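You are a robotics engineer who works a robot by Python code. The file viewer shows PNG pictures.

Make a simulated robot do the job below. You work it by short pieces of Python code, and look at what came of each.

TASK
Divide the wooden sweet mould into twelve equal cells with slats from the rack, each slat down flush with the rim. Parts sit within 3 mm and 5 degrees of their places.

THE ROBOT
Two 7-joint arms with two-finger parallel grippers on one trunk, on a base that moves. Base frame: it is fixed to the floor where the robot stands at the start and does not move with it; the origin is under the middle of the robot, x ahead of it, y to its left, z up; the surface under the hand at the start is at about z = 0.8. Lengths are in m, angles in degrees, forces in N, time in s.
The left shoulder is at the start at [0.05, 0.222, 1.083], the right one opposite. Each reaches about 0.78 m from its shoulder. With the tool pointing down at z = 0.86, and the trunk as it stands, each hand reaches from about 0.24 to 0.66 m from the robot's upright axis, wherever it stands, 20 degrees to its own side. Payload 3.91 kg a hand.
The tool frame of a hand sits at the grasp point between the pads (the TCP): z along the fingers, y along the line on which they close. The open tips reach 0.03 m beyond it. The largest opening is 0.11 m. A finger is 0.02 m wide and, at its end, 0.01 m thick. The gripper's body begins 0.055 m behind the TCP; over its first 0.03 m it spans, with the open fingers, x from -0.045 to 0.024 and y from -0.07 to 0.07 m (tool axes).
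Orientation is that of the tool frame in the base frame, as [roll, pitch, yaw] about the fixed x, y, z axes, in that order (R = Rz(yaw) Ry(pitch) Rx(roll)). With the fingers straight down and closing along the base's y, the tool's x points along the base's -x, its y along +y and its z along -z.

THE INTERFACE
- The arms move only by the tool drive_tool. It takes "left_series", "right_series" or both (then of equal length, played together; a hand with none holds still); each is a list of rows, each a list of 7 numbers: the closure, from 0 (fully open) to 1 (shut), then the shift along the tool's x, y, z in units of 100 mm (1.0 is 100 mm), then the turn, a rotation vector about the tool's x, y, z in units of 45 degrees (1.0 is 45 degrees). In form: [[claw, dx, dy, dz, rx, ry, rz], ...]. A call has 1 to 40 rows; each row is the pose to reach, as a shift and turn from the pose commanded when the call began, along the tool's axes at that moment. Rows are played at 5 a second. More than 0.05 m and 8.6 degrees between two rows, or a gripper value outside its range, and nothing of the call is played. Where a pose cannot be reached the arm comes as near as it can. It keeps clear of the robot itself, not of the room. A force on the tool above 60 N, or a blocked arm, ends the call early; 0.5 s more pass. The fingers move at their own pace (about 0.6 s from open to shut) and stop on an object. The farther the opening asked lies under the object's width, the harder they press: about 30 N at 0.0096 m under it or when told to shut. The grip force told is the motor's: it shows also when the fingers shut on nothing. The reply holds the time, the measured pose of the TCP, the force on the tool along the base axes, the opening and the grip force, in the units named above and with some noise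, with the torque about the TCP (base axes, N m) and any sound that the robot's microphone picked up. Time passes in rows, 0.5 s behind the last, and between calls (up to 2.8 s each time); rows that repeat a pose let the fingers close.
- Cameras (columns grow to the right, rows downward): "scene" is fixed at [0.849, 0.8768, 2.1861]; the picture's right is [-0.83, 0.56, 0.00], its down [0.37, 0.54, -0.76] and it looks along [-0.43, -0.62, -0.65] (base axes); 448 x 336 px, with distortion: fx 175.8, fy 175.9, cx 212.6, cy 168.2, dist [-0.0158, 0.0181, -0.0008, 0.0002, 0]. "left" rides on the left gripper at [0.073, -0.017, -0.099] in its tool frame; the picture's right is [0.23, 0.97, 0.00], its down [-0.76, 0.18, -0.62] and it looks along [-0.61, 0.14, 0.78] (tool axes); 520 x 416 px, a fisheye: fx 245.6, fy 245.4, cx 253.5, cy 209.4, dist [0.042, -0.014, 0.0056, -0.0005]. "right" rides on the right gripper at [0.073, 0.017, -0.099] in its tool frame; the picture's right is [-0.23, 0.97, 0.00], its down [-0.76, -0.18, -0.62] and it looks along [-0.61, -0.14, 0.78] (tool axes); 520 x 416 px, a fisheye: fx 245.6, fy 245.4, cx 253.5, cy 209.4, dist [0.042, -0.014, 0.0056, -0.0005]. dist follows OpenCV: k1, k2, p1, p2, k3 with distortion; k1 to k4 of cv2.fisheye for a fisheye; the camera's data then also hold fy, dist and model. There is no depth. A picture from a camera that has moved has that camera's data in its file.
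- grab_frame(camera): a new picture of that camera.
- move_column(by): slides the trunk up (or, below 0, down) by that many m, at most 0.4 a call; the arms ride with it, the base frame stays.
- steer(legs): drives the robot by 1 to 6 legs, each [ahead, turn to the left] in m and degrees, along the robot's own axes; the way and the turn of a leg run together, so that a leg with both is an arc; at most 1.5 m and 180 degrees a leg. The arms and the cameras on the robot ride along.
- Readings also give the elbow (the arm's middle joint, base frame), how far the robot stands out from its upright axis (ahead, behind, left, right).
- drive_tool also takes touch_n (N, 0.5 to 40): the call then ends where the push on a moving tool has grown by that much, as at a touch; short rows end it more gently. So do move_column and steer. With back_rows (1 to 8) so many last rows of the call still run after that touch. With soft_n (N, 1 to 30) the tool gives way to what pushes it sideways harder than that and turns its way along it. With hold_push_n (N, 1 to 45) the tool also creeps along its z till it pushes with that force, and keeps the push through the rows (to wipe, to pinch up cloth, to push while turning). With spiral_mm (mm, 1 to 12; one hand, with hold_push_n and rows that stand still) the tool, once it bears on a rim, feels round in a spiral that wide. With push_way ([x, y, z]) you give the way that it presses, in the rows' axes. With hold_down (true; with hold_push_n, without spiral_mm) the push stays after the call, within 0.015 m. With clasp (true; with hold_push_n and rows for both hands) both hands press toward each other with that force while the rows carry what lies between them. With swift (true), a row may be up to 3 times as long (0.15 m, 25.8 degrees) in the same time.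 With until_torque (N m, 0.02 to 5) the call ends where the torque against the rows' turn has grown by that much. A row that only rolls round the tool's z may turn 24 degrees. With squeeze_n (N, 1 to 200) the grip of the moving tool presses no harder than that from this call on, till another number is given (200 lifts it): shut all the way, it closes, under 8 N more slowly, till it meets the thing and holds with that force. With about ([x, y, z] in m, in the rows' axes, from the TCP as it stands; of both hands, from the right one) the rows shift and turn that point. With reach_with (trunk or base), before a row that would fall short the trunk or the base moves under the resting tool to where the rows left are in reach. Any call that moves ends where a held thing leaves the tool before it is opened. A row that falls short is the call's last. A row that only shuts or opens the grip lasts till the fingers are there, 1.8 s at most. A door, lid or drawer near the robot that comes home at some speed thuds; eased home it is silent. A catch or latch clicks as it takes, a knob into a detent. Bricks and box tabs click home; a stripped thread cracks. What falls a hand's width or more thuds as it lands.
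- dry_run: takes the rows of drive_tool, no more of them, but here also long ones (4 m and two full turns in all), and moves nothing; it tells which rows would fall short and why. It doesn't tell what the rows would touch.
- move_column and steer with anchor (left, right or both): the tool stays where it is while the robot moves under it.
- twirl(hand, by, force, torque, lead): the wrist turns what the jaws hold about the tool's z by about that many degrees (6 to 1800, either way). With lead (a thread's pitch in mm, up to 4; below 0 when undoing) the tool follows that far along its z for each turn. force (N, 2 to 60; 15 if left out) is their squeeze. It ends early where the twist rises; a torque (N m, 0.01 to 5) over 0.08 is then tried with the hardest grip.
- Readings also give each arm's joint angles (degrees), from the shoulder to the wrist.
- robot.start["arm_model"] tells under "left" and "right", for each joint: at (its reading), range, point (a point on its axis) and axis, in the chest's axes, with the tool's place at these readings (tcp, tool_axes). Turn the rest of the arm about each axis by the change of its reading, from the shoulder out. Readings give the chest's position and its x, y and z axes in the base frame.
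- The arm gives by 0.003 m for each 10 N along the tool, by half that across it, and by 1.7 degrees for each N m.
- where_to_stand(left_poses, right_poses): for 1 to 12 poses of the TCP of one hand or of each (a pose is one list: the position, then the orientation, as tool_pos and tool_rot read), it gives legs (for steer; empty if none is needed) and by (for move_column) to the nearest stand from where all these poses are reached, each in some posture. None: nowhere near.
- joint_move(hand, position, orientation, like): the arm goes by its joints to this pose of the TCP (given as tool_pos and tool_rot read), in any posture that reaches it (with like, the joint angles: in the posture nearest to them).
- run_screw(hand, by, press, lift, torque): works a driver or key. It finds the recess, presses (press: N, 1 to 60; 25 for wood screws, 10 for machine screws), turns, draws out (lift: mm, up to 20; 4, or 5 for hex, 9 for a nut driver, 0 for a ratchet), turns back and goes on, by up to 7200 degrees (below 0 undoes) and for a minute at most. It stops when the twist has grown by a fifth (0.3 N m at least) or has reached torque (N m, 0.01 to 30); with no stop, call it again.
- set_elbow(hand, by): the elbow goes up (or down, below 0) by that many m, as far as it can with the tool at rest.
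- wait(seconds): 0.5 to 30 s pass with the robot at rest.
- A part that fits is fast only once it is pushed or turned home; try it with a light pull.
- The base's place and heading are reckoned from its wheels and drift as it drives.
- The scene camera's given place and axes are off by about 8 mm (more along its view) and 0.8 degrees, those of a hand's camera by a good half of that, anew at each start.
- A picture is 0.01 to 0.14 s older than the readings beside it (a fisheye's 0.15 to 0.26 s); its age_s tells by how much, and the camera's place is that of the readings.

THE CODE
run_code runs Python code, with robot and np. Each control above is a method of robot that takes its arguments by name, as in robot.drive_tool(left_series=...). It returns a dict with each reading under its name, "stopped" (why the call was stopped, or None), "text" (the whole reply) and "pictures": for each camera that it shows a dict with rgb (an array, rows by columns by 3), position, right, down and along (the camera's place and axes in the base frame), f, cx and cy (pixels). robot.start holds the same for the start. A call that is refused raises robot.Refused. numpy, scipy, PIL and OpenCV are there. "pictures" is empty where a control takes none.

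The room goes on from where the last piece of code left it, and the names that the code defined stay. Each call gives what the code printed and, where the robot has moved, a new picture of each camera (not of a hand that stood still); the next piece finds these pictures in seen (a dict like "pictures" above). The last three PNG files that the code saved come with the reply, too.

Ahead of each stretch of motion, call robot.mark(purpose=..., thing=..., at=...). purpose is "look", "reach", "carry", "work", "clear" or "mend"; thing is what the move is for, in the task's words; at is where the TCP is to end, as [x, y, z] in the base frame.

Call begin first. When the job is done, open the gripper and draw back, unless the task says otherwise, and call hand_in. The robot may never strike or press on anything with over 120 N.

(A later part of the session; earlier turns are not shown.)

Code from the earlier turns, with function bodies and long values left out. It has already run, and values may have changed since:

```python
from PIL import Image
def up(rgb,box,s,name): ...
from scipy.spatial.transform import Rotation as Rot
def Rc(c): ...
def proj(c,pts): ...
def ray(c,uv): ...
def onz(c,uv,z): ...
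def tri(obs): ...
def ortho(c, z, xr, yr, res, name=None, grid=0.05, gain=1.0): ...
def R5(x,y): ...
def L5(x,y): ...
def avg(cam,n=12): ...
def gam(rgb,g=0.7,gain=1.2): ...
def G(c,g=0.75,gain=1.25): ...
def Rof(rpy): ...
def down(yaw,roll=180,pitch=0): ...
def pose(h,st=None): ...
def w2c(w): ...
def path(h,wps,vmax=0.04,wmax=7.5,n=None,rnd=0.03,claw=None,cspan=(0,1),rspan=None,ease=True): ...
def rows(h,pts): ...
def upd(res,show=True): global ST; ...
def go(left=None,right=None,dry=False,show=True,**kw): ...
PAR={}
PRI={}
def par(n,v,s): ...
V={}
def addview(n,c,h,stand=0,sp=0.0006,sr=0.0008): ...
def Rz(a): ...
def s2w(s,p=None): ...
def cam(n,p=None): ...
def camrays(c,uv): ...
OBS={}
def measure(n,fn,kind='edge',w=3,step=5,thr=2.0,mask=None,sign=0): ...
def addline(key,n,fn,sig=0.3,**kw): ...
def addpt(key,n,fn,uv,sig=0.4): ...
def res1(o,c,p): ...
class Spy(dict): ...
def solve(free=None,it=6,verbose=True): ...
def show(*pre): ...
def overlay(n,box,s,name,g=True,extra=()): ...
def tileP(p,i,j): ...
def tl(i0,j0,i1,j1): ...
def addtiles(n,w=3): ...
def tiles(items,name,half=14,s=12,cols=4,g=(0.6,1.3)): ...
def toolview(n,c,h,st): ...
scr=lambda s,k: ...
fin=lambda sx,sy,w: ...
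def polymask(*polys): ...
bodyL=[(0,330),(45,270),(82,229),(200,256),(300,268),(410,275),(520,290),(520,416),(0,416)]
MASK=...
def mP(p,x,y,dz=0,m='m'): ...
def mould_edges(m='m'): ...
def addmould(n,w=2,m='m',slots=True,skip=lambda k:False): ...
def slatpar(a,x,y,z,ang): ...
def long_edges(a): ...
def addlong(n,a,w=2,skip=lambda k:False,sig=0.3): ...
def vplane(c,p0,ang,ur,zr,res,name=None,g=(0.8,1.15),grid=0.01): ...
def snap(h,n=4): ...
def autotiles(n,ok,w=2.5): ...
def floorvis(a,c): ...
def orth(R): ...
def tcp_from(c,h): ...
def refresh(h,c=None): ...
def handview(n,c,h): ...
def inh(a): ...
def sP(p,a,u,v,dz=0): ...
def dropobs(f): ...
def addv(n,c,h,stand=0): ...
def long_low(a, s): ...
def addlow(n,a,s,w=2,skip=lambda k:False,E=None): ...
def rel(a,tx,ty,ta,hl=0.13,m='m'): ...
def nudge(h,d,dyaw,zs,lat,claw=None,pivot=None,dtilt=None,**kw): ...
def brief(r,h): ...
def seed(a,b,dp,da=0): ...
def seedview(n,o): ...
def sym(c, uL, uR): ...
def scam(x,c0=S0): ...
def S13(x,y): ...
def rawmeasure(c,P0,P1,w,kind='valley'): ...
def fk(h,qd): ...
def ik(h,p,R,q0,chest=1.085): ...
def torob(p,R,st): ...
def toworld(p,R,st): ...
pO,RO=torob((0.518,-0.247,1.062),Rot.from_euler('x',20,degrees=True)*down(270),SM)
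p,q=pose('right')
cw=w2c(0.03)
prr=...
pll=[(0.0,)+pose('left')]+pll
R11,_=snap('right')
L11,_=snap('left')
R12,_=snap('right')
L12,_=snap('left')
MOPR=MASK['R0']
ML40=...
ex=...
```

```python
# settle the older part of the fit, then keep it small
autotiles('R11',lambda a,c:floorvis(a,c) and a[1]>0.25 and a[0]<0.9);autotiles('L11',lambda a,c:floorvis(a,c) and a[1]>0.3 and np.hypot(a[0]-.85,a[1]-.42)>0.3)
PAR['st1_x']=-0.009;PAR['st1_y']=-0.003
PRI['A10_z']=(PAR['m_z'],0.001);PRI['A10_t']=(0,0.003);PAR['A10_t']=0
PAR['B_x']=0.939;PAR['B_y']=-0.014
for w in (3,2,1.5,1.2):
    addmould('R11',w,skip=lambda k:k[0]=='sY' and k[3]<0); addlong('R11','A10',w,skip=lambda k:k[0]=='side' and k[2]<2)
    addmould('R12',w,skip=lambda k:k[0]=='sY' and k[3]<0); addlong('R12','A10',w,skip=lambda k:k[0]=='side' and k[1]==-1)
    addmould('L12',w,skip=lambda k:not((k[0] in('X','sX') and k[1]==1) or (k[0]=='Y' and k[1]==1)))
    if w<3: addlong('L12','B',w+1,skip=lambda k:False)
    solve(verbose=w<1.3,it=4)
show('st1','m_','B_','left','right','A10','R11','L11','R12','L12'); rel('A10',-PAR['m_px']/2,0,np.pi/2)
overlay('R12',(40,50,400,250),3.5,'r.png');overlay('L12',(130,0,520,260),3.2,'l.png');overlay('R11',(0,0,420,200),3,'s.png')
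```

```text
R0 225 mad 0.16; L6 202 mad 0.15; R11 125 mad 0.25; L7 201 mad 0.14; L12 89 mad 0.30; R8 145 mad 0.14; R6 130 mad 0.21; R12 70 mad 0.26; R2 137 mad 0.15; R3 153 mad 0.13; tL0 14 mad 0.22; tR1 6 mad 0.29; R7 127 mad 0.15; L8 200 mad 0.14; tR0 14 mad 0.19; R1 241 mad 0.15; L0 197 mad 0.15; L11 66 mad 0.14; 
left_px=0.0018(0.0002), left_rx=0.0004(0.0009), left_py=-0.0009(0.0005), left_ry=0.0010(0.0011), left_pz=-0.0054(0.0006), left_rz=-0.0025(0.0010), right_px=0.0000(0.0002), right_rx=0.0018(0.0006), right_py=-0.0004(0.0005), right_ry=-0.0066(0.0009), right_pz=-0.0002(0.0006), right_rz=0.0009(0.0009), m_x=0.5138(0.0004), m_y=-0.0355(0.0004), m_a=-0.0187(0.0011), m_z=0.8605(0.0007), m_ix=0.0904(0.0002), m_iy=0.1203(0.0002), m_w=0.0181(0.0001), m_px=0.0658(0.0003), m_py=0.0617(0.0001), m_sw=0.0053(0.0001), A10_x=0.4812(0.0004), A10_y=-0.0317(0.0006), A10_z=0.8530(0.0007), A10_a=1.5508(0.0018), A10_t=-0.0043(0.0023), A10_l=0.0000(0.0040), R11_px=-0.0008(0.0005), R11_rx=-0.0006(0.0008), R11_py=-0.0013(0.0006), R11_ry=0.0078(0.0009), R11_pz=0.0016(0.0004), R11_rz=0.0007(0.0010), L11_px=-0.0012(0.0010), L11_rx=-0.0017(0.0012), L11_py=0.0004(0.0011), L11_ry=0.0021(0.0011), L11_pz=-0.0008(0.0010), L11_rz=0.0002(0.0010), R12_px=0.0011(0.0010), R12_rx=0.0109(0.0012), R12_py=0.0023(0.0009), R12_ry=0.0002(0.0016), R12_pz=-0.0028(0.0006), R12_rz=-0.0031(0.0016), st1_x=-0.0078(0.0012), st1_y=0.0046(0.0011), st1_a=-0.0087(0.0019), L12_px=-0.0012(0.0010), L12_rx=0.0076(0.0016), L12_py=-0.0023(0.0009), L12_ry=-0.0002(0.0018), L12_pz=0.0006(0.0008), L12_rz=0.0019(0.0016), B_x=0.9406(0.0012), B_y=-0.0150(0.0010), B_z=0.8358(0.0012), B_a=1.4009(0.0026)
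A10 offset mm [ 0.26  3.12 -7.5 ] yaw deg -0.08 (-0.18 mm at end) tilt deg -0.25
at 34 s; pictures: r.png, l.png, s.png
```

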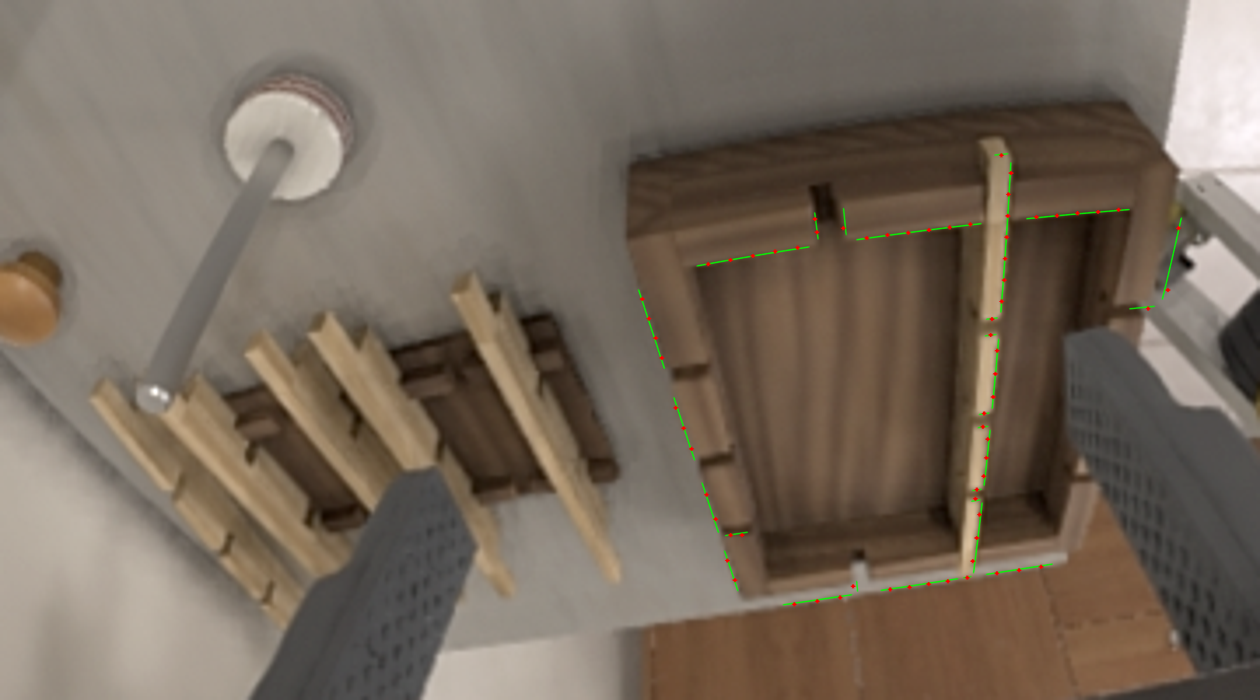

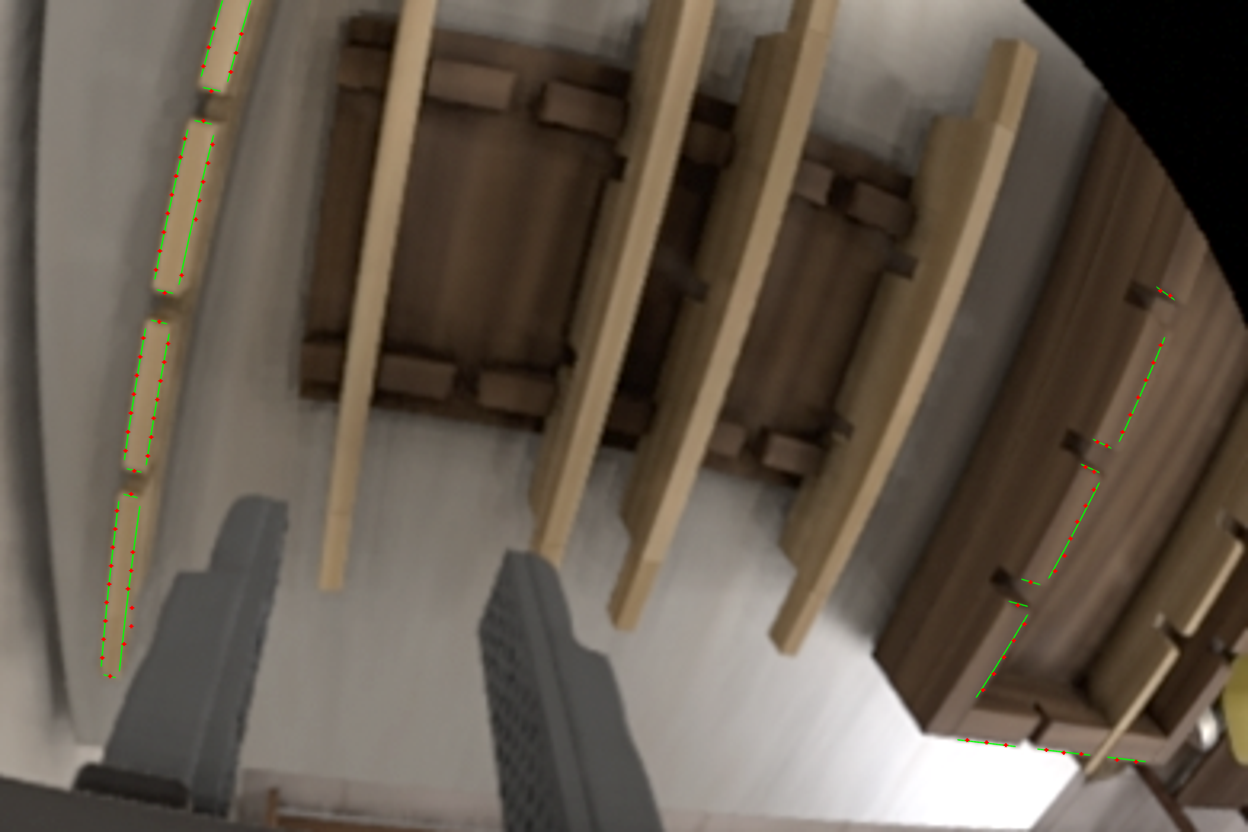

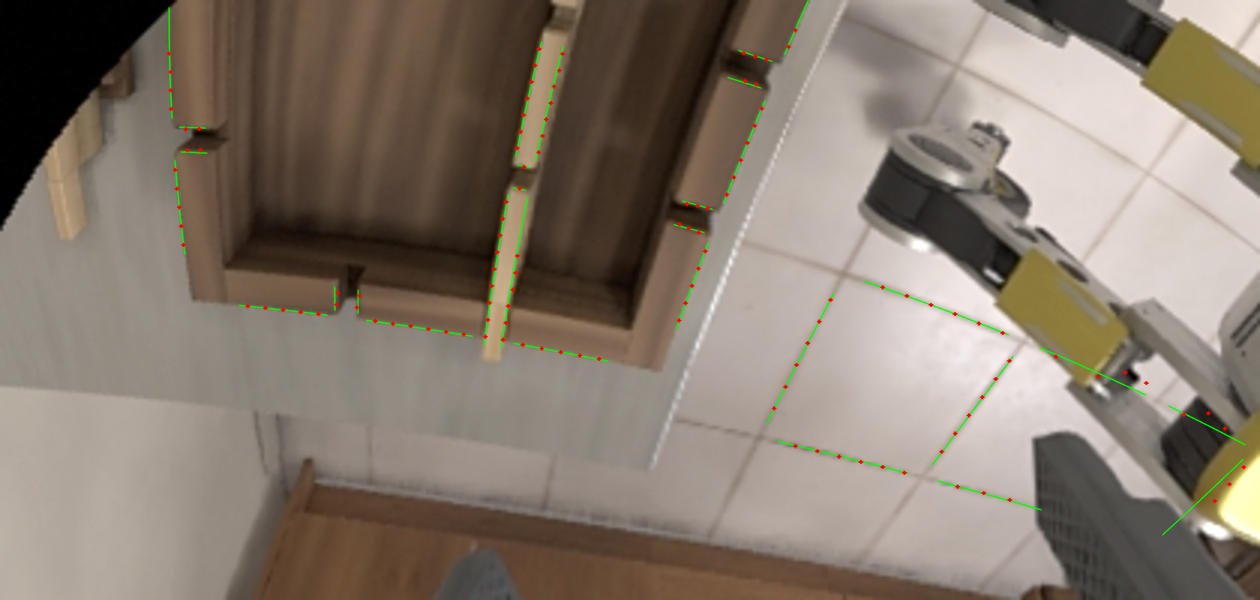

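```python
dropobs(lambda k:k[0] in('R12','L12') or (k[0]=='R11' and (k[1][0]=='A10' or k[1][0]=='tile')))
MASK['R11']=MOPR|polymask([(280,30),(330,0),(520,0),(520,260),(400,180),(330,110),(285,80)])
autotiles('R11',lambda a,c:floorvis(a,c) and a[1]>0.25 and a[0]<0.9)
solve(it=4); show('m_','R11','left','right')
for n in ('R12','L12'):
    for k in 'xyz': PAR[n+'_p'+k]=0;PAR[n+'_r'+k]=0; PRI[n+'_r'+k]=(0,0.003)
PAR['st1_x']=-0.009;PAR['st1_y']=-0.002;PAR['st1_a']=0
PAR['A10_x'],PAR['A10_y'],PAR['A10_z']=mP(PAR,-PAR['m_px']/2,0);PAR['A10_a']=PAR['m_a']+np.pi/2;PAR['A10_t']=0;PRI['A10_z']=(PAR['m_z'],0.002)
MASK['R12']=MOPR|polymask([(372,90),(520,0),(520,260),(372,160)])
for w in (2.5,2,1.5,1.2):
    addmould('R11',min(w,1.5),skip=lambda k:k[0]=='sY' and k[3]<0); addlong('R11','A10',w,skip=lambda k:k[0]=='side' and k[2]<2)
    addmould('R12',w,skip=lambda k:(k[0]=='sY' and k[3]<0) or (w>2 and k[0]=='Y' and k[1]==1)); addlong('R12','A10',w,skip=lambda k:(k[0]=='side' and k[1]==1) or k[0]=='end')
    addmould('L12',w,skip=lambda k:not((k[0] in('X','sX') and k[1]==1) or (k[0]=='Y' and k[1]==1)))
    solve(verbose=w<1.3,it=4)
show('st1','m_','left','right','A10','R11','R12','L12'); rel('A10',-PAR['m_px']/2,0,np.pi/2)
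overlay('R12',(200,60,400,240),6,'r.png');overlay('L12',(130,0,520,260),3.2,'l.png',extra=[f(PAR) for f in long_edges('B').values()]);overlay('R11',(0,0,420,200),3,'s.png')
```

```text
R0 225 mad 0.17; L6 202 mad 0.15; R11 80 mad 0.15; L7 201 mad 0.15; R8 145 mad 0.15; R6 130 mad 0.16; R2 137 mad 0.14; R3 153 mad 0.13; tL0 14 mad 0.23; tR1 6 mad 0.17; R7 127 mad 0.12; L8 200 mad 0.14; tR0 14 mad 0.21; R1 241 mad 0.15; L0 197 mad 0.14; L11 66 mad 0.15; 
left_px=0.0018(0.0002), left_rx=-0.0014(0.0009), left_py=-0.0023(0.0005), left_ry=0.0007(0.0011), left_pz=-0.0037(0.0007), left_rz=-0.0030(0.0010), right_px=0.0000(0.0002), right_rx=0.0006(0.0006), right_py=-0.0018(0.0005), right_ry=-0.0067(0.0010), right_pz=0.0014(0.0007), right_rz=0.0015(0.0009), m_x=0.5139(0.0004), m_y=-0.0356(0.0004), m_a=-0.0189(0.0011), m_z=0.8577(0.0009), m_ix=0.0905(0.0002), m_iy=0.1202(0.0002), m_w=0.0182(0.0001), m_px=0.0657(0.0003), m_py=0.0618(0.0001), m_sw=0.0053(0.0001), R11_px=-0.0005(0.0005), R11_rx=0.0005(0.0009), R11_py=-0.0020(0.0006), R11_ry=0.0075(0.0009), R11_pz=0.0012(0.0004), R11_rz=0.0006(0.0011)
R0 225 mad 0.17; L6 202 mad 0.15; R11 114 mad 0.18; L7 201 mad 0.15; L12 36 mad 0.33; R8 145 mad 0.15; R6 130 mad 0.18; R12 79 mad 0.19; R2 137 mad 0.14; R3 153 mad 0.13; tL0 14 mad 0.25; tR1 6 mad 0.20; R7 127 mad 0.14; L8 200 mad 0.14; tR0 14 mad 0.28; R1 241 mad 0.15; L0 197 mad 0.15; L11 66 mad 0.14; 
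left_px=0.0019(0.0002), left_rx=-0.0001(0.0009), left_py=-0.0019(0.0005), left_ry=-0.0000(0.0011), left_pz=-0.0038(0.0007), left_rz=-0.0020(0.0010), right_px=0.0001(0.0002), right_rx=0.0006(0.0006), right_py=-0.0016(0.0005), right_ry=-0.0069(0.0010), right_pz=0.0013(0.0007), right_rz=0.0019(0.0009), m_x=0.5139(0.0004), m_y=-0.0356(0.0004), m_a=-0.0196(0.0011), m_z=0.8579(0.0008), m_ix=0.0905(0.0002), m_iy=0.1201(0.0002), m_w=0.0182(0.0001), m_px=0.0654(0.0003), m_py=0.0618(0.0001), m_sw=0.0053(0.0001), A10_x=0.4805(0.0004), A10_y=-0.0354(0.0005), A10_z=0.8576(0.0009), A10_a=1.5516(0.0018), A10_t=0.0021(0.0024), A10_l=0.0000(0.0040), R11_px=-0.0004(0.0005), R11_rx=0.0005(0.0009), R11_py=-0.0020(0.0006), R11_ry=0.0074(0.0009), R11_pz=0.0012(0.0004), R11_rz=0.0007(0.0011), R12_px=0.0007(0.0010), R12_rx=-0.0005(0.0015), R12_py=-0.0012(0.0010), R12_ry=0.0036(0.0020), R12_pz=0.0002(0.0008), R12_rz=-0.0003(0.0019), st1_x=-0.0081(0.0013), st1_y=-0.0008(0.0012), st1_a=-0.0060(0.0024), L12_px=-0.0008(0.0010), L12_rx=0.0112(0.0019), L12_py=0.0012(0.0010), L12_ry=-0.0039(0.0025), L12_pz=0.0008(0.0008), L12_rz=0.0058(0.0021)
A10 offset mm [-0.69 -0.4  -0.34] yaw deg 0.02 (0.04 mm at end) tilt deg 0.12
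at 34 s; pictures: r.png, l.png, s.png
```

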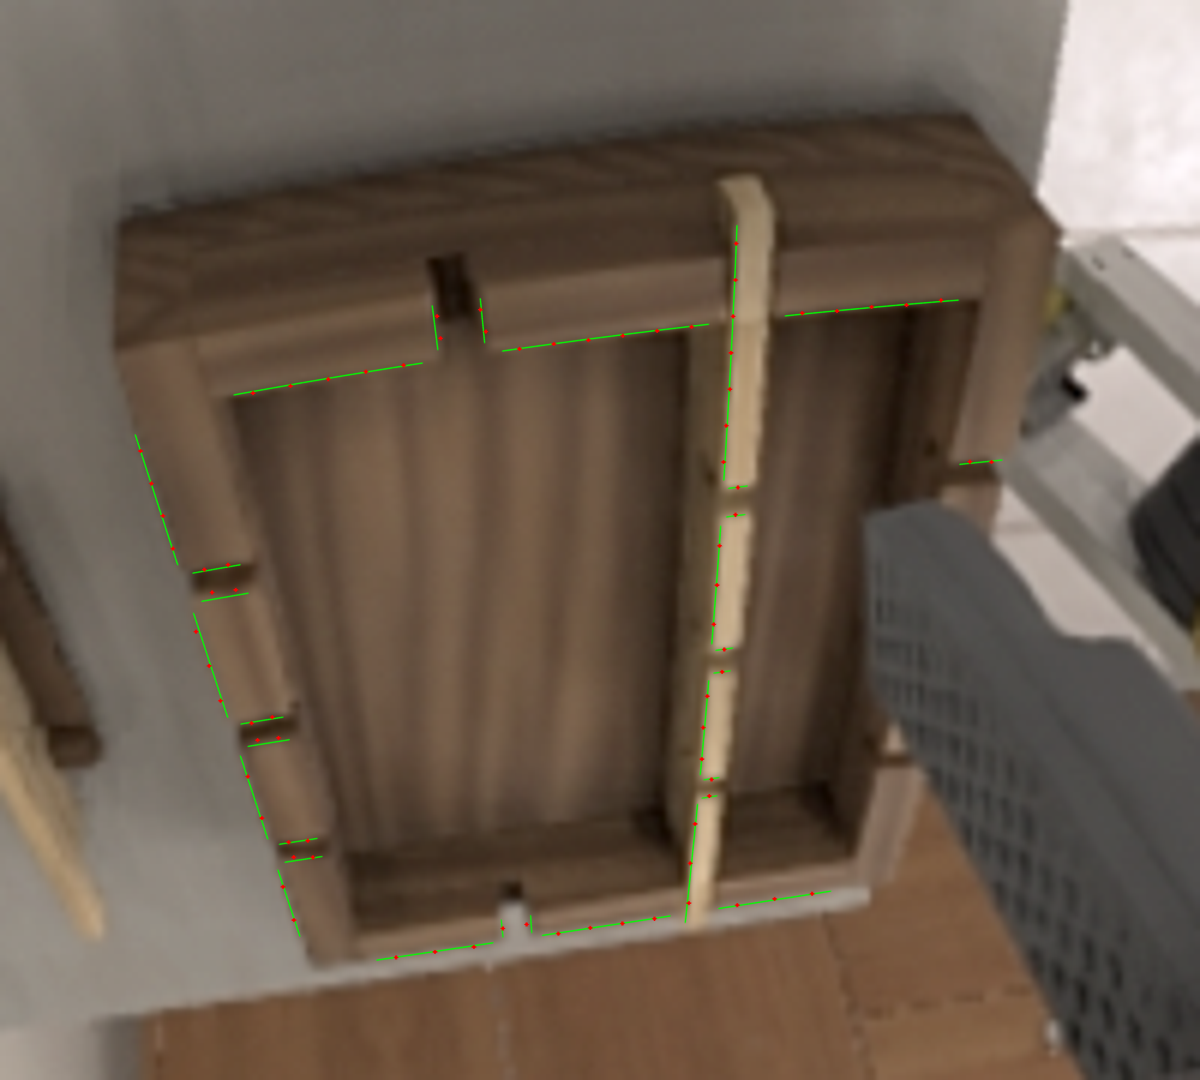

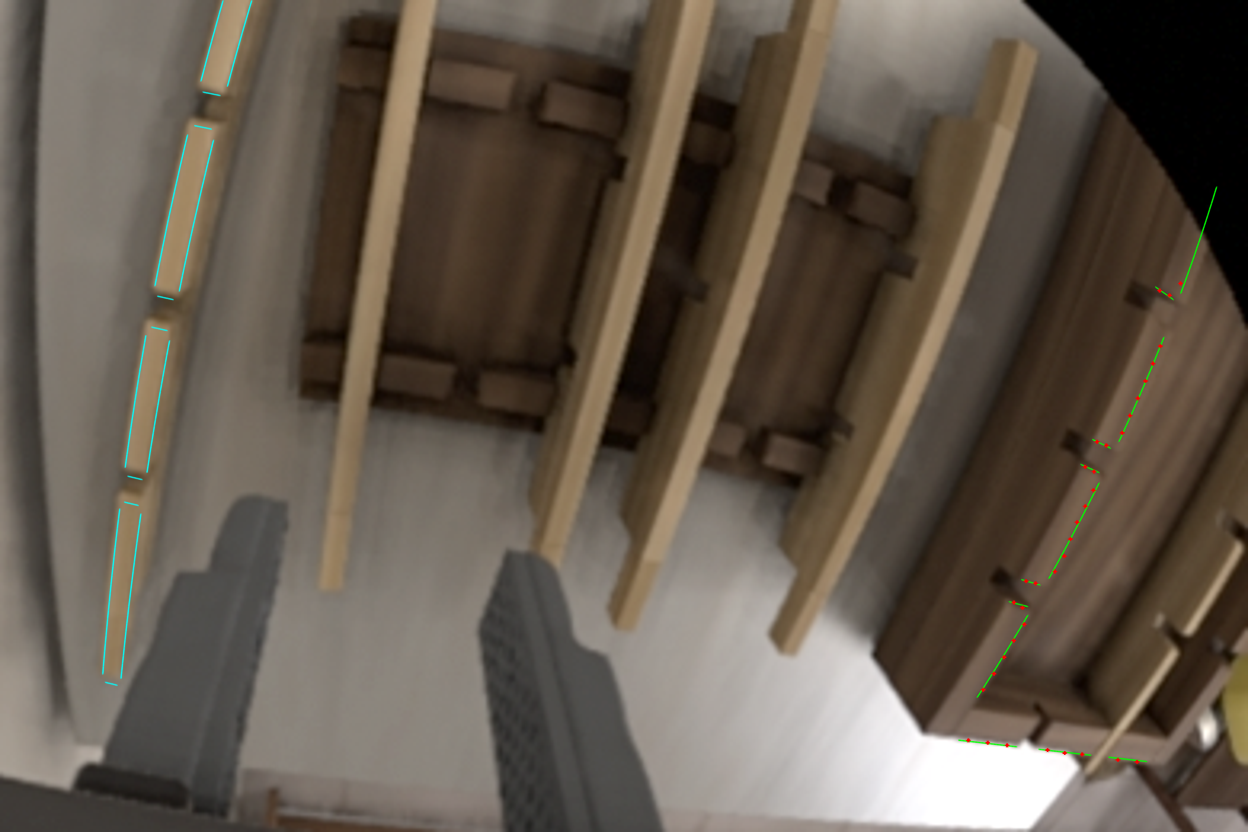

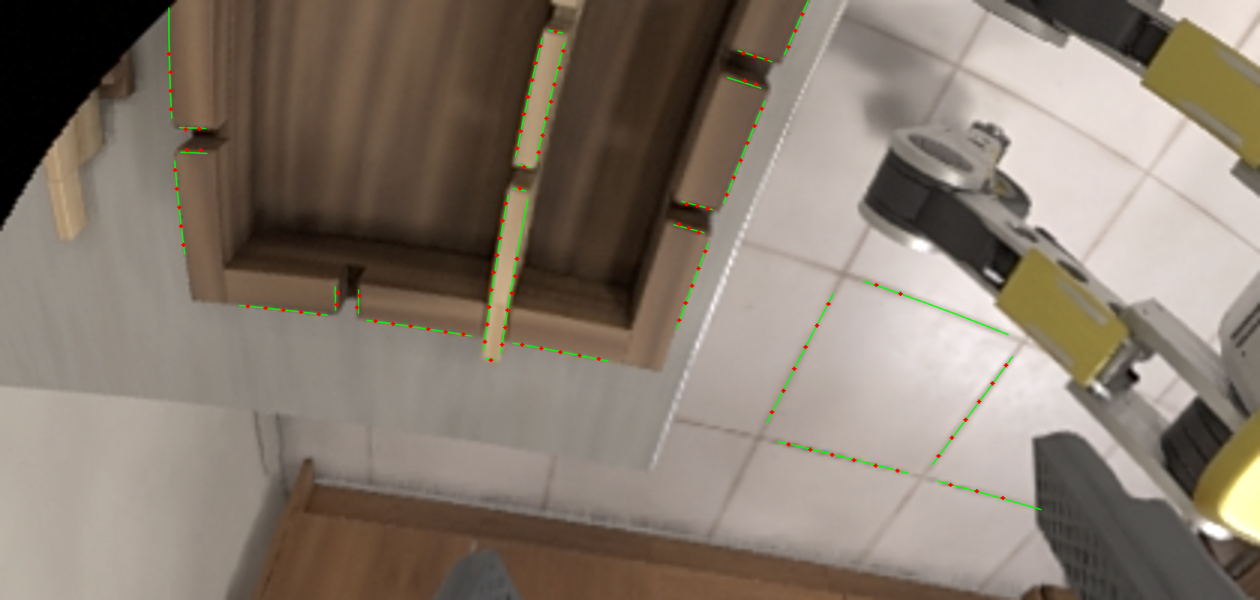

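```python
par('c_hl',0.1195,0.003);par('c_hb',0.0893,0.002);par('c_p',0.0657,0.002);par('c_nw',0.0045,0.001);par('c_nd',0.019,0.002)
def short_edges(a):
    E={}
    for s in (-1,1):
        for k in range(6):
            E['side',s,k]=lambda p,s=s,k=k:(sP(p,a,(k/3-1)*(p['c_hl']-.004),s*p['s_ht']),sP(p,a,((k+1)/3-1)*(p['c_hl']-.004),s*p['s_ht']))
        E['end',s]=lambda p,s=s:(sP(p,a,s*p['c_hl'],-.0025),sP(p,a,s*p['c_hl'],.0025))
    return E
def short_low(a,s):
    E={}
    for k in range(3):
        def f(p,k=k):
            u0=[-p['c_hb']+.003,-p['c_p']/2+.008,p['c_p']/2+.008][k];u1=[-p['c_p']/2-.008,p['c_p']/2-.008,p['c_hb']-.003][k]
            return sP(p,a,u0,s*p['s_ht'],-p['s_h']),sP(p,a,u1,s*p['s_ht'],-p['s_h'])
        E['bot',s,k]=f
    for e in (-1,1):
        E['bend',s,e]=lambda p,e=e:(sP(p,a,e*p['c_hb'],s*p['s_ht'],-p['s_h']+.003),sP(p,a,e*p['c_hb'],s*p['s_ht'],-p['s_e']-.003))
        E['ear',s,e]=lambda p,e=e:(sP(p,a,e*(p['c_hb']+.004),s*p['s_ht'],-p['s_e']),sP(p,a,e*(p['c_hl']-.003),s*p['s_ht'],-p['s_e']))
        E['eend',s,e]=lambda p,e=e:(sP(p,a,e*p['c_hl'],s*p['s_ht'],-p['s_e']+.002),sP(p,a,e*p['c_hl'],s*p['s_ht'],-.002))
        for g in (-1,1):
            E['nv',s,e,g]=lambda p,e=e,g=g:(sP(p,a,e*p['c_p']/2+g*p['c_nw'],s*p['s_ht'],-p['s_h']+.003),sP(p,a,e*p['c_p']/2+g*p['c_nw'],s*p['s_ht'],-p['c_nd']-.002))
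    return E
def addshort(n,a,w=2,skip=lambda k:False,sig=0.3):
    for k,f in short_edges(a).items():
        OBS.pop((n,(a,)+k),None)
        if not skip(k): addline((a,)+k,n,f,w=w,step=6,thr=3,mask=MASK.get(n),sig=sig)
c=cam('L12')
def L32(x,y): return (130+(x+.5)/3.2-.5,(y+.5)/3.2-.5)
def R35(x,y): return (40+(x+.5)/3.5-.5,50+(y+.5)/3.5-.5)
print('s1 near end',tri([(c,L32(1027,45)),(cam('R12'),R35(461,292))]),'far',tri([(c,L32(790,655)),(cam('R12'),R35(615,583))]))
print('s3 far',tri([(c,L32(624,630)),(cam('R12'),R35(508,594))]))
print('B near',onz(cam('R12'),R35(98,398),0.8365))
for nm,uv in (('s6',(331,589)),('s6',(420,0)),('s4',(545,560)),('s4',(700,0)),('s1',(790,655)),('s1',(1027,45)),('s3',(624,630)),('s3',(822,0))): print(nm,np.round(onz(c,L32(*uv),0.843),4))
for nm,uv in (('s4',(254,352)),('s3',(318,332)),('s6',(172,412))): print(nm,np.round(onz(cam('R12'),R35(*uv),0.843),4))
```

```text
s1 near end (array([ 0.69470321, -0.15945199,  0.84362822]), [array([-0.3, -0.6]), array([0.4, 0.2])]) far (array([0.70100319, 0.07862109, 0.84366978]), [array([0.2, 0.5]), array([-0.2, -0.3])])
s3 far (array([0.77310183, 0.077725  , 0.84065503]), [array([-0.1, -0.3]), array([0.1, 0.1])])
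B near [ 0.91286002 -0.16129156  0.8365    ]
s6 [0.8806 0.0734 0.843 ]
s6 [ 0.8758 -0.1116  0.843 ]
s4 [0.81   0.0523 0.843 ]
s4 [ 0.8027 -0.1288  0.843 ]
s1 [0.7012 0.0783 0.843 ]
s1 [ 0.6937 -0.1593  0.843 ]
s3 [0.7739 0.0766 0.843 ]
s3 [ 0.7675 -0.1415  0.843 ]
s4 [ 0.8027 -0.1603  0.843 ]
s3 [ 0.7664 -0.1601  0.843 ]
s6 [ 0.8708 -0.1415  0.843 ]
at 34 s; pictures: none, as the robot has not moved
```

```python
for a,x in (('S1',0.6978),('S3',0.7700),('S4',0.8060),('S6',0.8778)):
    slatpar(a,x,-0.0405,0.8433,np.pi/2-0.026)
PAR['B_y']=-0.0165;PAR['B_x']=0.9405
for w in (2.5,1.5,1.2):
    addlong('L12','B',w)
    addlong('R12','B',min(w,2),skip=lambda k:not(k[0]=='side' and k[1]==-1 and k[2]<3) and k!=('end',-1) and not (k[0]=='n' and k[1]==-1))
    for a in ('S1','S3','S4','S6'):
        addshort('L12',a,w,skip=lambda k:(k[0]=='side' and k[1]==-1 and a!='S6') or (a=='S4' and k==('end',1)))
    addlow('L12','S1',-1,min(w,2),E=short_low,skip=lambda k:k[0] in('eend',))
    addshort('R12','S1',w,skip=lambda k:k[0]=='side' and k[1]==1)
    addshort('R12','S3',min(w,1.5),skip=lambda k:k[0]=='side' and (k[1]==1 or 0<k[2]<5))
    addshort('R12','S4',min(w,1.5),skip=lambda k:not(k[0]=='side' and k[1]==-1 and k[2]<2) and k!=('end',-1))
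    addshort('R0','S1',min(w,2),skip=lambda k:k[0]=='side' and k[1]==1);addshort('L0','S1',min(w,2),skip=lambda k:k[0]=='side' and k[1]==1)
    addmould('L12',w,skip=lambda k:not((k[0] in('X','sX') and k[1]==1) or (k[0]=='Y' and k[1]==1)))
    addlong('L12','A10',min(w,1.5),skip=lambda k:not(k[0]=='side' and k[1]==1))
    solve(verbose=w<1.3,it=4)
show('st1','m_','left','right','B_','S','c_','s_','R12','L12')
overlay('R12',(40,70,240,250),6,'r.png');overlay('L12',(130,0,520,260),3.2,'l.png')
ims=[vplane(cam('R12'),sP(PAR,a,0,0.004),PAR[a+'_a'],(-0.14,0.14),(0.79,0.86),0.0003) for a in ('S1','S4','S6')]+[vplane(cam('L12'),sP(PAR,a,0,-0.004),PAR[a+'_a'],(-0.14,0.14),(0.79,0.86),0.0003) for a in ('S1','S3','S4')]
Image.fromarray(np.vstack(ims)).save('s.png')
```

```text
R0 238 mad 0.17; L6 202 mad 0.15; R11 114 mad 0.17; L7 201 mad 0.15; L12 288 mad 0.16; R8 145 mad 0.15; R6 130 mad 0.22; R12 122 mad 0.22; R2 137 mad 0.15; R3 153 mad 0.12; tL0 14 mad 0.23; tR1 6 mad 0.17; R7 127 mad 0.16; L8 200 mad 0.14; tR0 14 mad 0.27; R1 241 mad 0.15; L0 209 mad 0.14; L11 66 mad 0.14; 
left_px=0.0019(0.0002), left_rx=-0.0009(0.0009), left_py=-0.0021(0.0005), left_ry=0.0001(0.0011), left_pz=-0.0038(0.0007), left_rz=-0.0024(0.0010), right_px=0.0001(0.0002), right_rx=0.0005(0.0006), right_py=-0.0017(0.0005), right_ry=-0.0069(0.0009), right_pz=0.0013(0.0007), right_rz=0.0019(0.0009), m_x=0.5139(0.0004), m_y=-0.0356(0.0004), m_a=-0.0194(0.0011), m_z=0.8579(0.0008), m_ix=0.0905(0.0002), m_iy=0.1201(0.0002), m_w=0.0182(0.0001), m_px=0.0654(0.0003), m_py=0.0618(0.0001), m_sw=0.0052(0.0001), s_ht=0.0039(0.0000), s_nw=0.0050(0.0000), s_h=0.0368(0.0002), s_e=0.0149(0.0003), R12_px=0.0004(0.0010), R12_rx=-0.0016(0.0013), R12_py=-0.0010(0.0010), R12_ry=0.0025(0.0018), R12_pz=-0.0003(0.0007), R12_rz=0.0016(0.0017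), st1_x=-0.0086(0.0012), st1_y=-0.0011(0.0012), st1_a=-0.0030(0.0022), L12_px=-0.0005(0.0010), L12_rx=0.0056(0.0018), L12_py=0.0010(0.0010), L12_ry=-0.0033(0.0020), L12_pz=0.0005(0.0005), L12_rz=0.0022(0.0018), B_x=0.9413(0.0010), B_y=-0.0140(0.0009), B_z=0.8338(0.0010), B_a=1.4027(0.0023), c_hl=0.1194(0.0003), c_hb=0.0903(0.0003), c_p=0.0640(0.0005), c_nw=0.0038(0.0002), c_nd=0.0190(0.0020), S1_x=0.6982(0.0006), S1_y=-0.0399(0.0005), S1_z=0.8437(0.0008), S1_a=1.5458(0.0020), S3_x=0.7700(0.0007), S3_y=-0.0416(0.0008), S3_z=0.8437(0.0009), S3_a=1.5452(0.0021), S4_x=0.8058(0.0008), S4_y=-0.0427(0.0010), S4_z=0.8439(0.0009), S4_a=1.5469(0.0022), S6_x=0.8780(0.0011), S6_y=-0.0405(0.0300), S6_z=0.8568(0.0024), S6_a=1.5486(0.0021)
at 34 s; pictures: r.png, l.png, s.png
```

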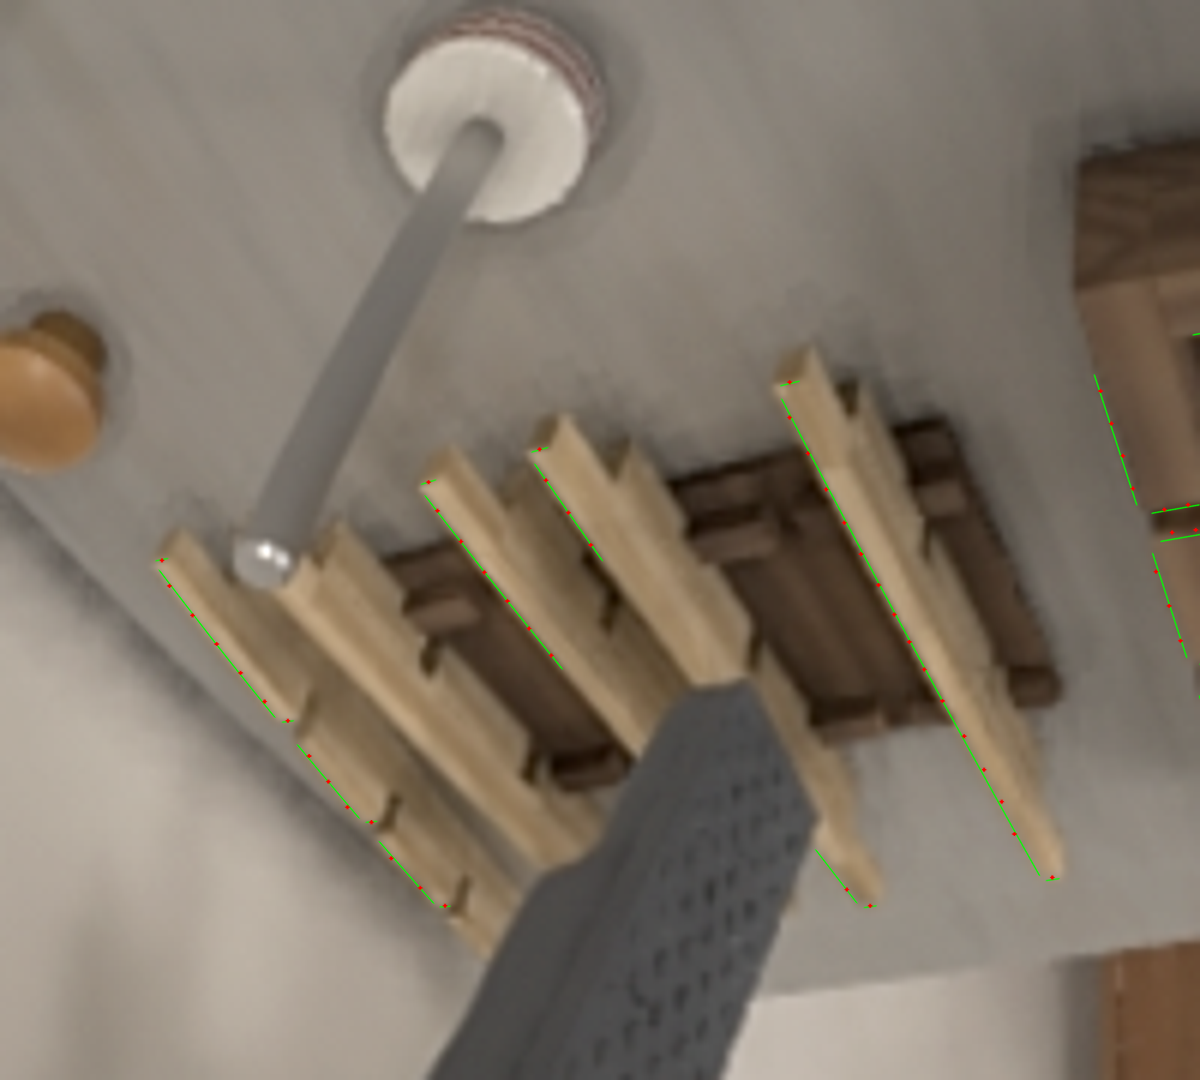

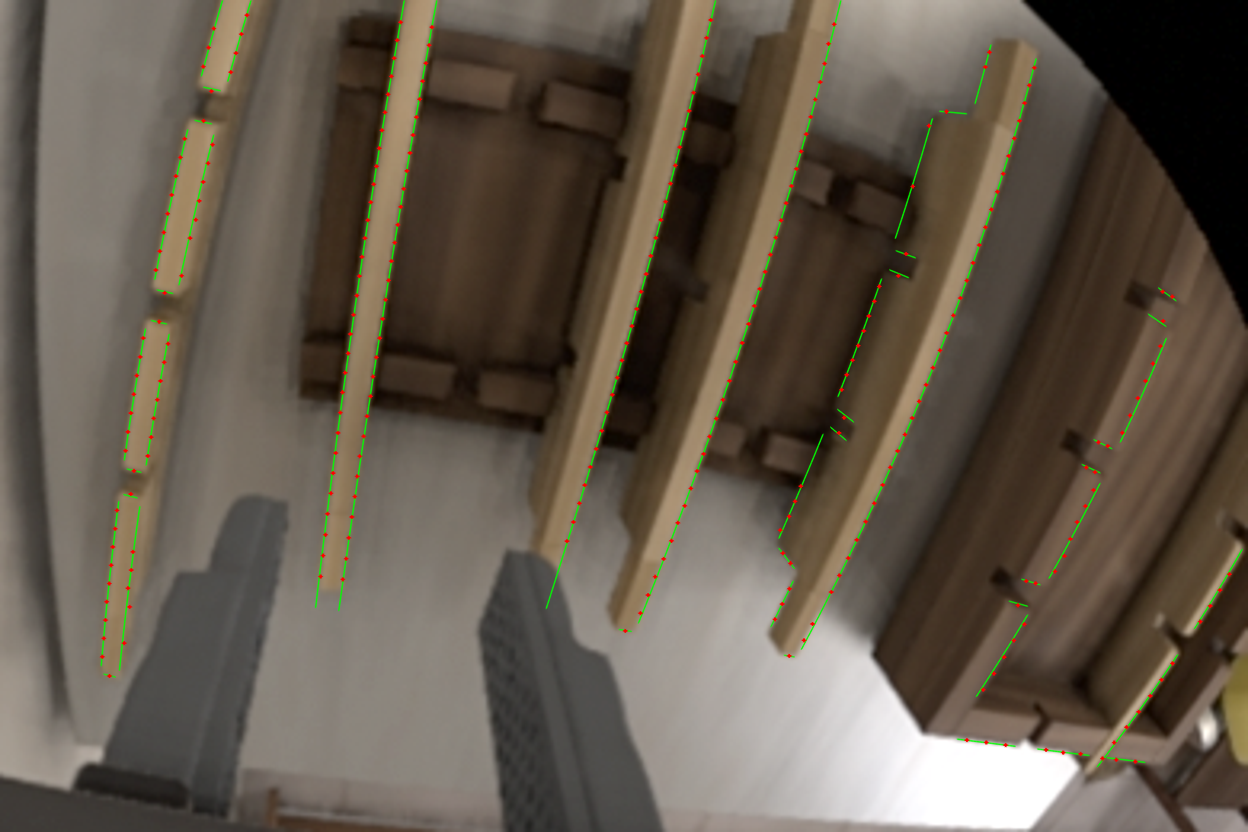

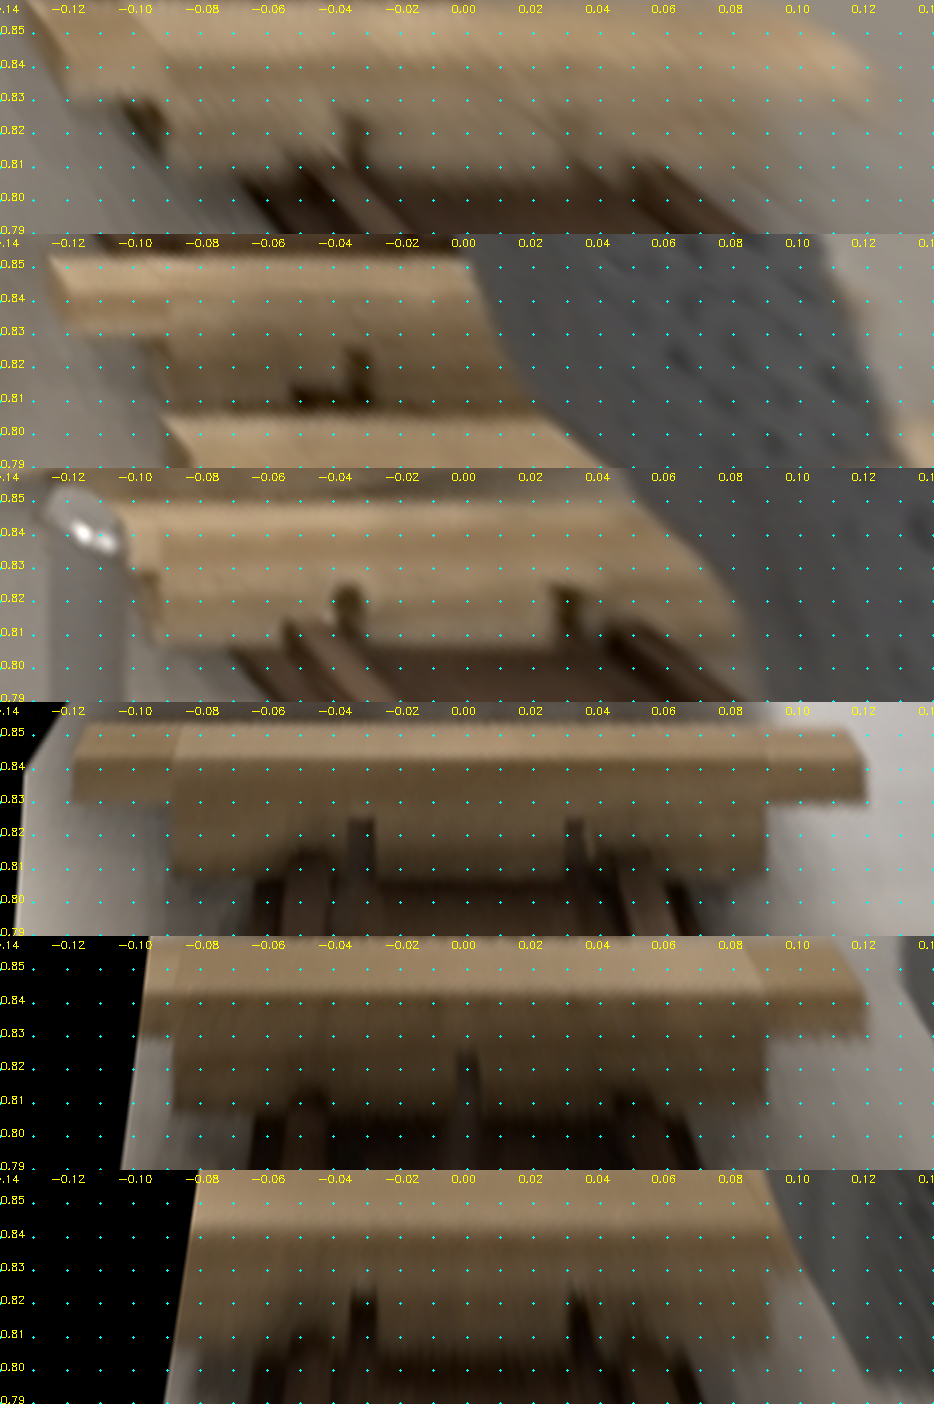

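```python
for a in ('S4','S6'): PRI[a+'_z']=(0.8437,0.0005);PAR[a+'_z']=0.8437
PAR['S6_y']=-0.045; addshort('L12','S6',2); solve(verbose=False,it=3); show('S6','B_')
ortho(G(cam('L11')),0.0,(0.9,1.2),(0.1,1.3),0.001,'l.png',0.05)
ortho(G(cam('L12')),0.798,(0.9,1.08),(-0.1,0.3),0.0004,'r.png',0.02)
def w2o(p,s):
    A,t=s2w(s); return A.T@(np.array(p)-t)
def Rw2o(R,s): return Rot.from_matrix(s2w(s)[0].T)*R
refresh('left',L12);refresh('right',R12)
# aim relative to where the hand really was in its own picture
pw,qw=tcp_from(V['L12']['c'],'left'); corr=np.array([PAR['L12_p'+k] for k in 'xyz'])
yawB=np.degrees(PAR['B_a'])+180
ax=np.array([np.cos(PAR['B_a']),np.sin(PAR['B_a']),0])
RB=Rot.from_rotvec(-np.radians(7)*ax)*down(yawB); print('tool z',RB.apply([0,0,1]))
pad=np.array([PAR['B_x'],PAR['B_y'],0.8205])
tB=w2o(pad-RB.apply([0,0,0.0165]),1); RBo=Rw2o(RB,1); print(tB)
pl=path('left',[(tB+[0,0,0.075]-RB.apply([0,0,0.0]),RBo),(tB+[0,0,0.001],None)],vmax=0.022,rnd=0.02,claw=w2c(0.036))
d=go(left=pl,dry=True); print(len(pl))
```

```text
B_x=0.9412(0.0010), B_y=-0.0141(0.0009), B_z=0.8333(0.0006), B_a=1.4026(0.0023), S6_x=0.8778(0.0009), S6_y=-0.0445(0.0010), S6_z=0.8441(0.0005), S6_a=1.5484(0.0021)
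tool z [ 0.12014973 -0.02040049 -0.99254615]
[ 0.94775027 -0.01126282  0.83687701]
every row is in reach
10
at 34 s; pictures: scene, l.png, r.png
```

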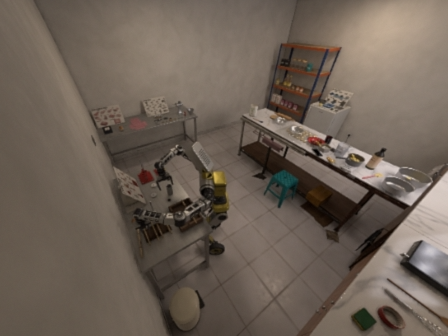

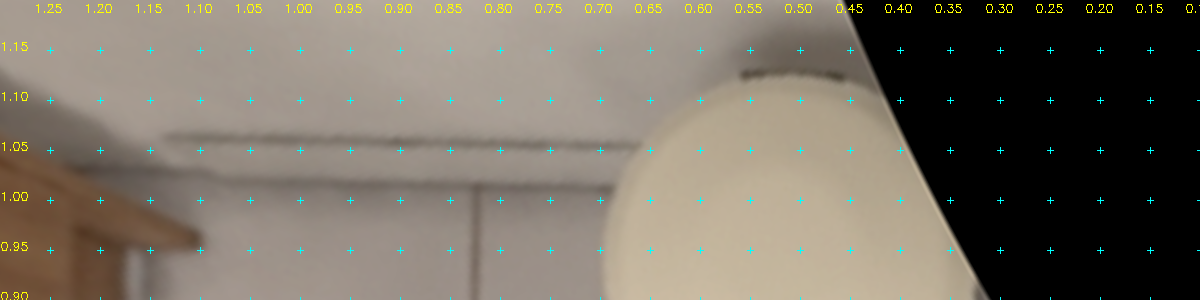

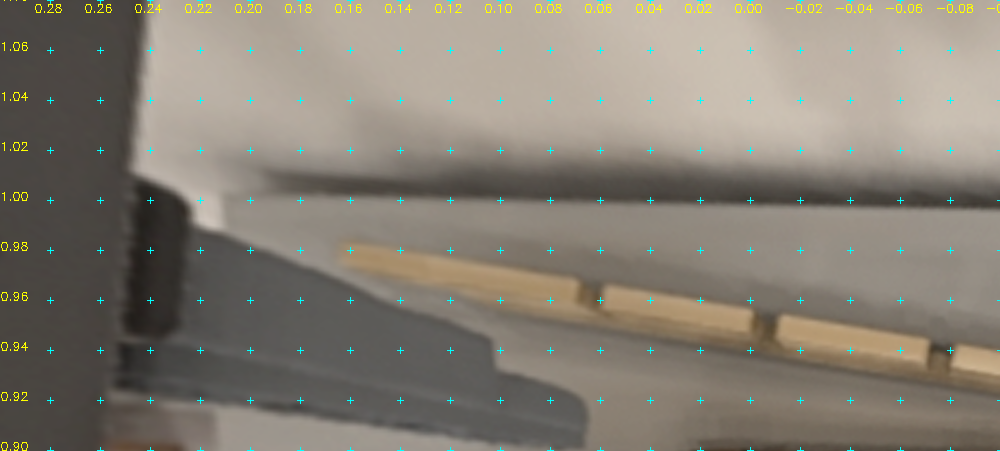

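```python
RB=Rot.from_rotvec(-np.radians(10)*ax)*down(yawB)
pad=np.array([PAR['B_x'],PAR['B_y'],0.8208])
tB=w2o(pad-RB.apply([0,0,0.0165]),1); RBo=Rw2o(RB,1); print(tB)
pl=path('left',[(tB+[-0.004,0.001,0.06],RBo),(tB,None)],vmax=0.018,rnd=0.016,claw=w2c(0.032))
pl+=[(1.0,pl[-1][1],pl[-1][2])]
d=go(left=pl,dry=True)
if 'every row' in d['text']:
    robot.mark(purpose='reach',thing='second long slat',at=tB.tolist())
    r=go(left=pl)
    L13,_=snap('left'); up(gam(L13['rgb'],0.7,1.2),(60,0,460,290),3,'l.png')
```

```text
[ 0.94690757 -0.01112221  0.83704933]
every row is in reach
time: 37.1
left_tool_pos: [0.9465, -0.0097, 0.8364]
left_tool_rot: [-169.9, -0.2, -99.4]
left_wrist_force: [0.0, 0.2, 0.5]
left_wrist_torque: [0.01, -0.02, 0.02]
left_width: 0.0074
left_gripper_force: 29.7
left_joint angles: [88.1, 37.7, -102.6, 42.9, -85.0, 70.3, -64.5]
left_elbow: [0.6685, 0.1385, 1.0727]
right_tool_pos: [0.5815, -0.2555, 1.0595]
right_tool_rot: [179.6, 19.3, -86.9]
right_wrist_force: [-0.6, -0.3, 0.3]
right_wrist_torque: [0.01, -0.01, 0.03]
right_width: 0.1095
right_gripper_force: 0.0
right_joint angles: [118.7, 18.4, -101.0, 83.9, -46.1, 82.2, 120.1]
right_elbow: [0.3396, -0.4666, 1.2207]
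left joints allow a turn about the tool's z of: [100.0, -230.0]
trunk travel left (down, up): [-0.328, 0.155]
robot x, y, heading: [0.2189, -0.0546, -29.0]
stands out: [0.664, 0.293, 0.452, 0.363]
chest position: [0.2182, -0.0572, 1.0851]
chest axes: [[0.8731, -0.4876, 0.0], [0.4876, 0.8731, 0.0], [0.0, 0.0, 1.0]]
stops so far: 1
at 37 s; pictures: scene, left, l.png
```

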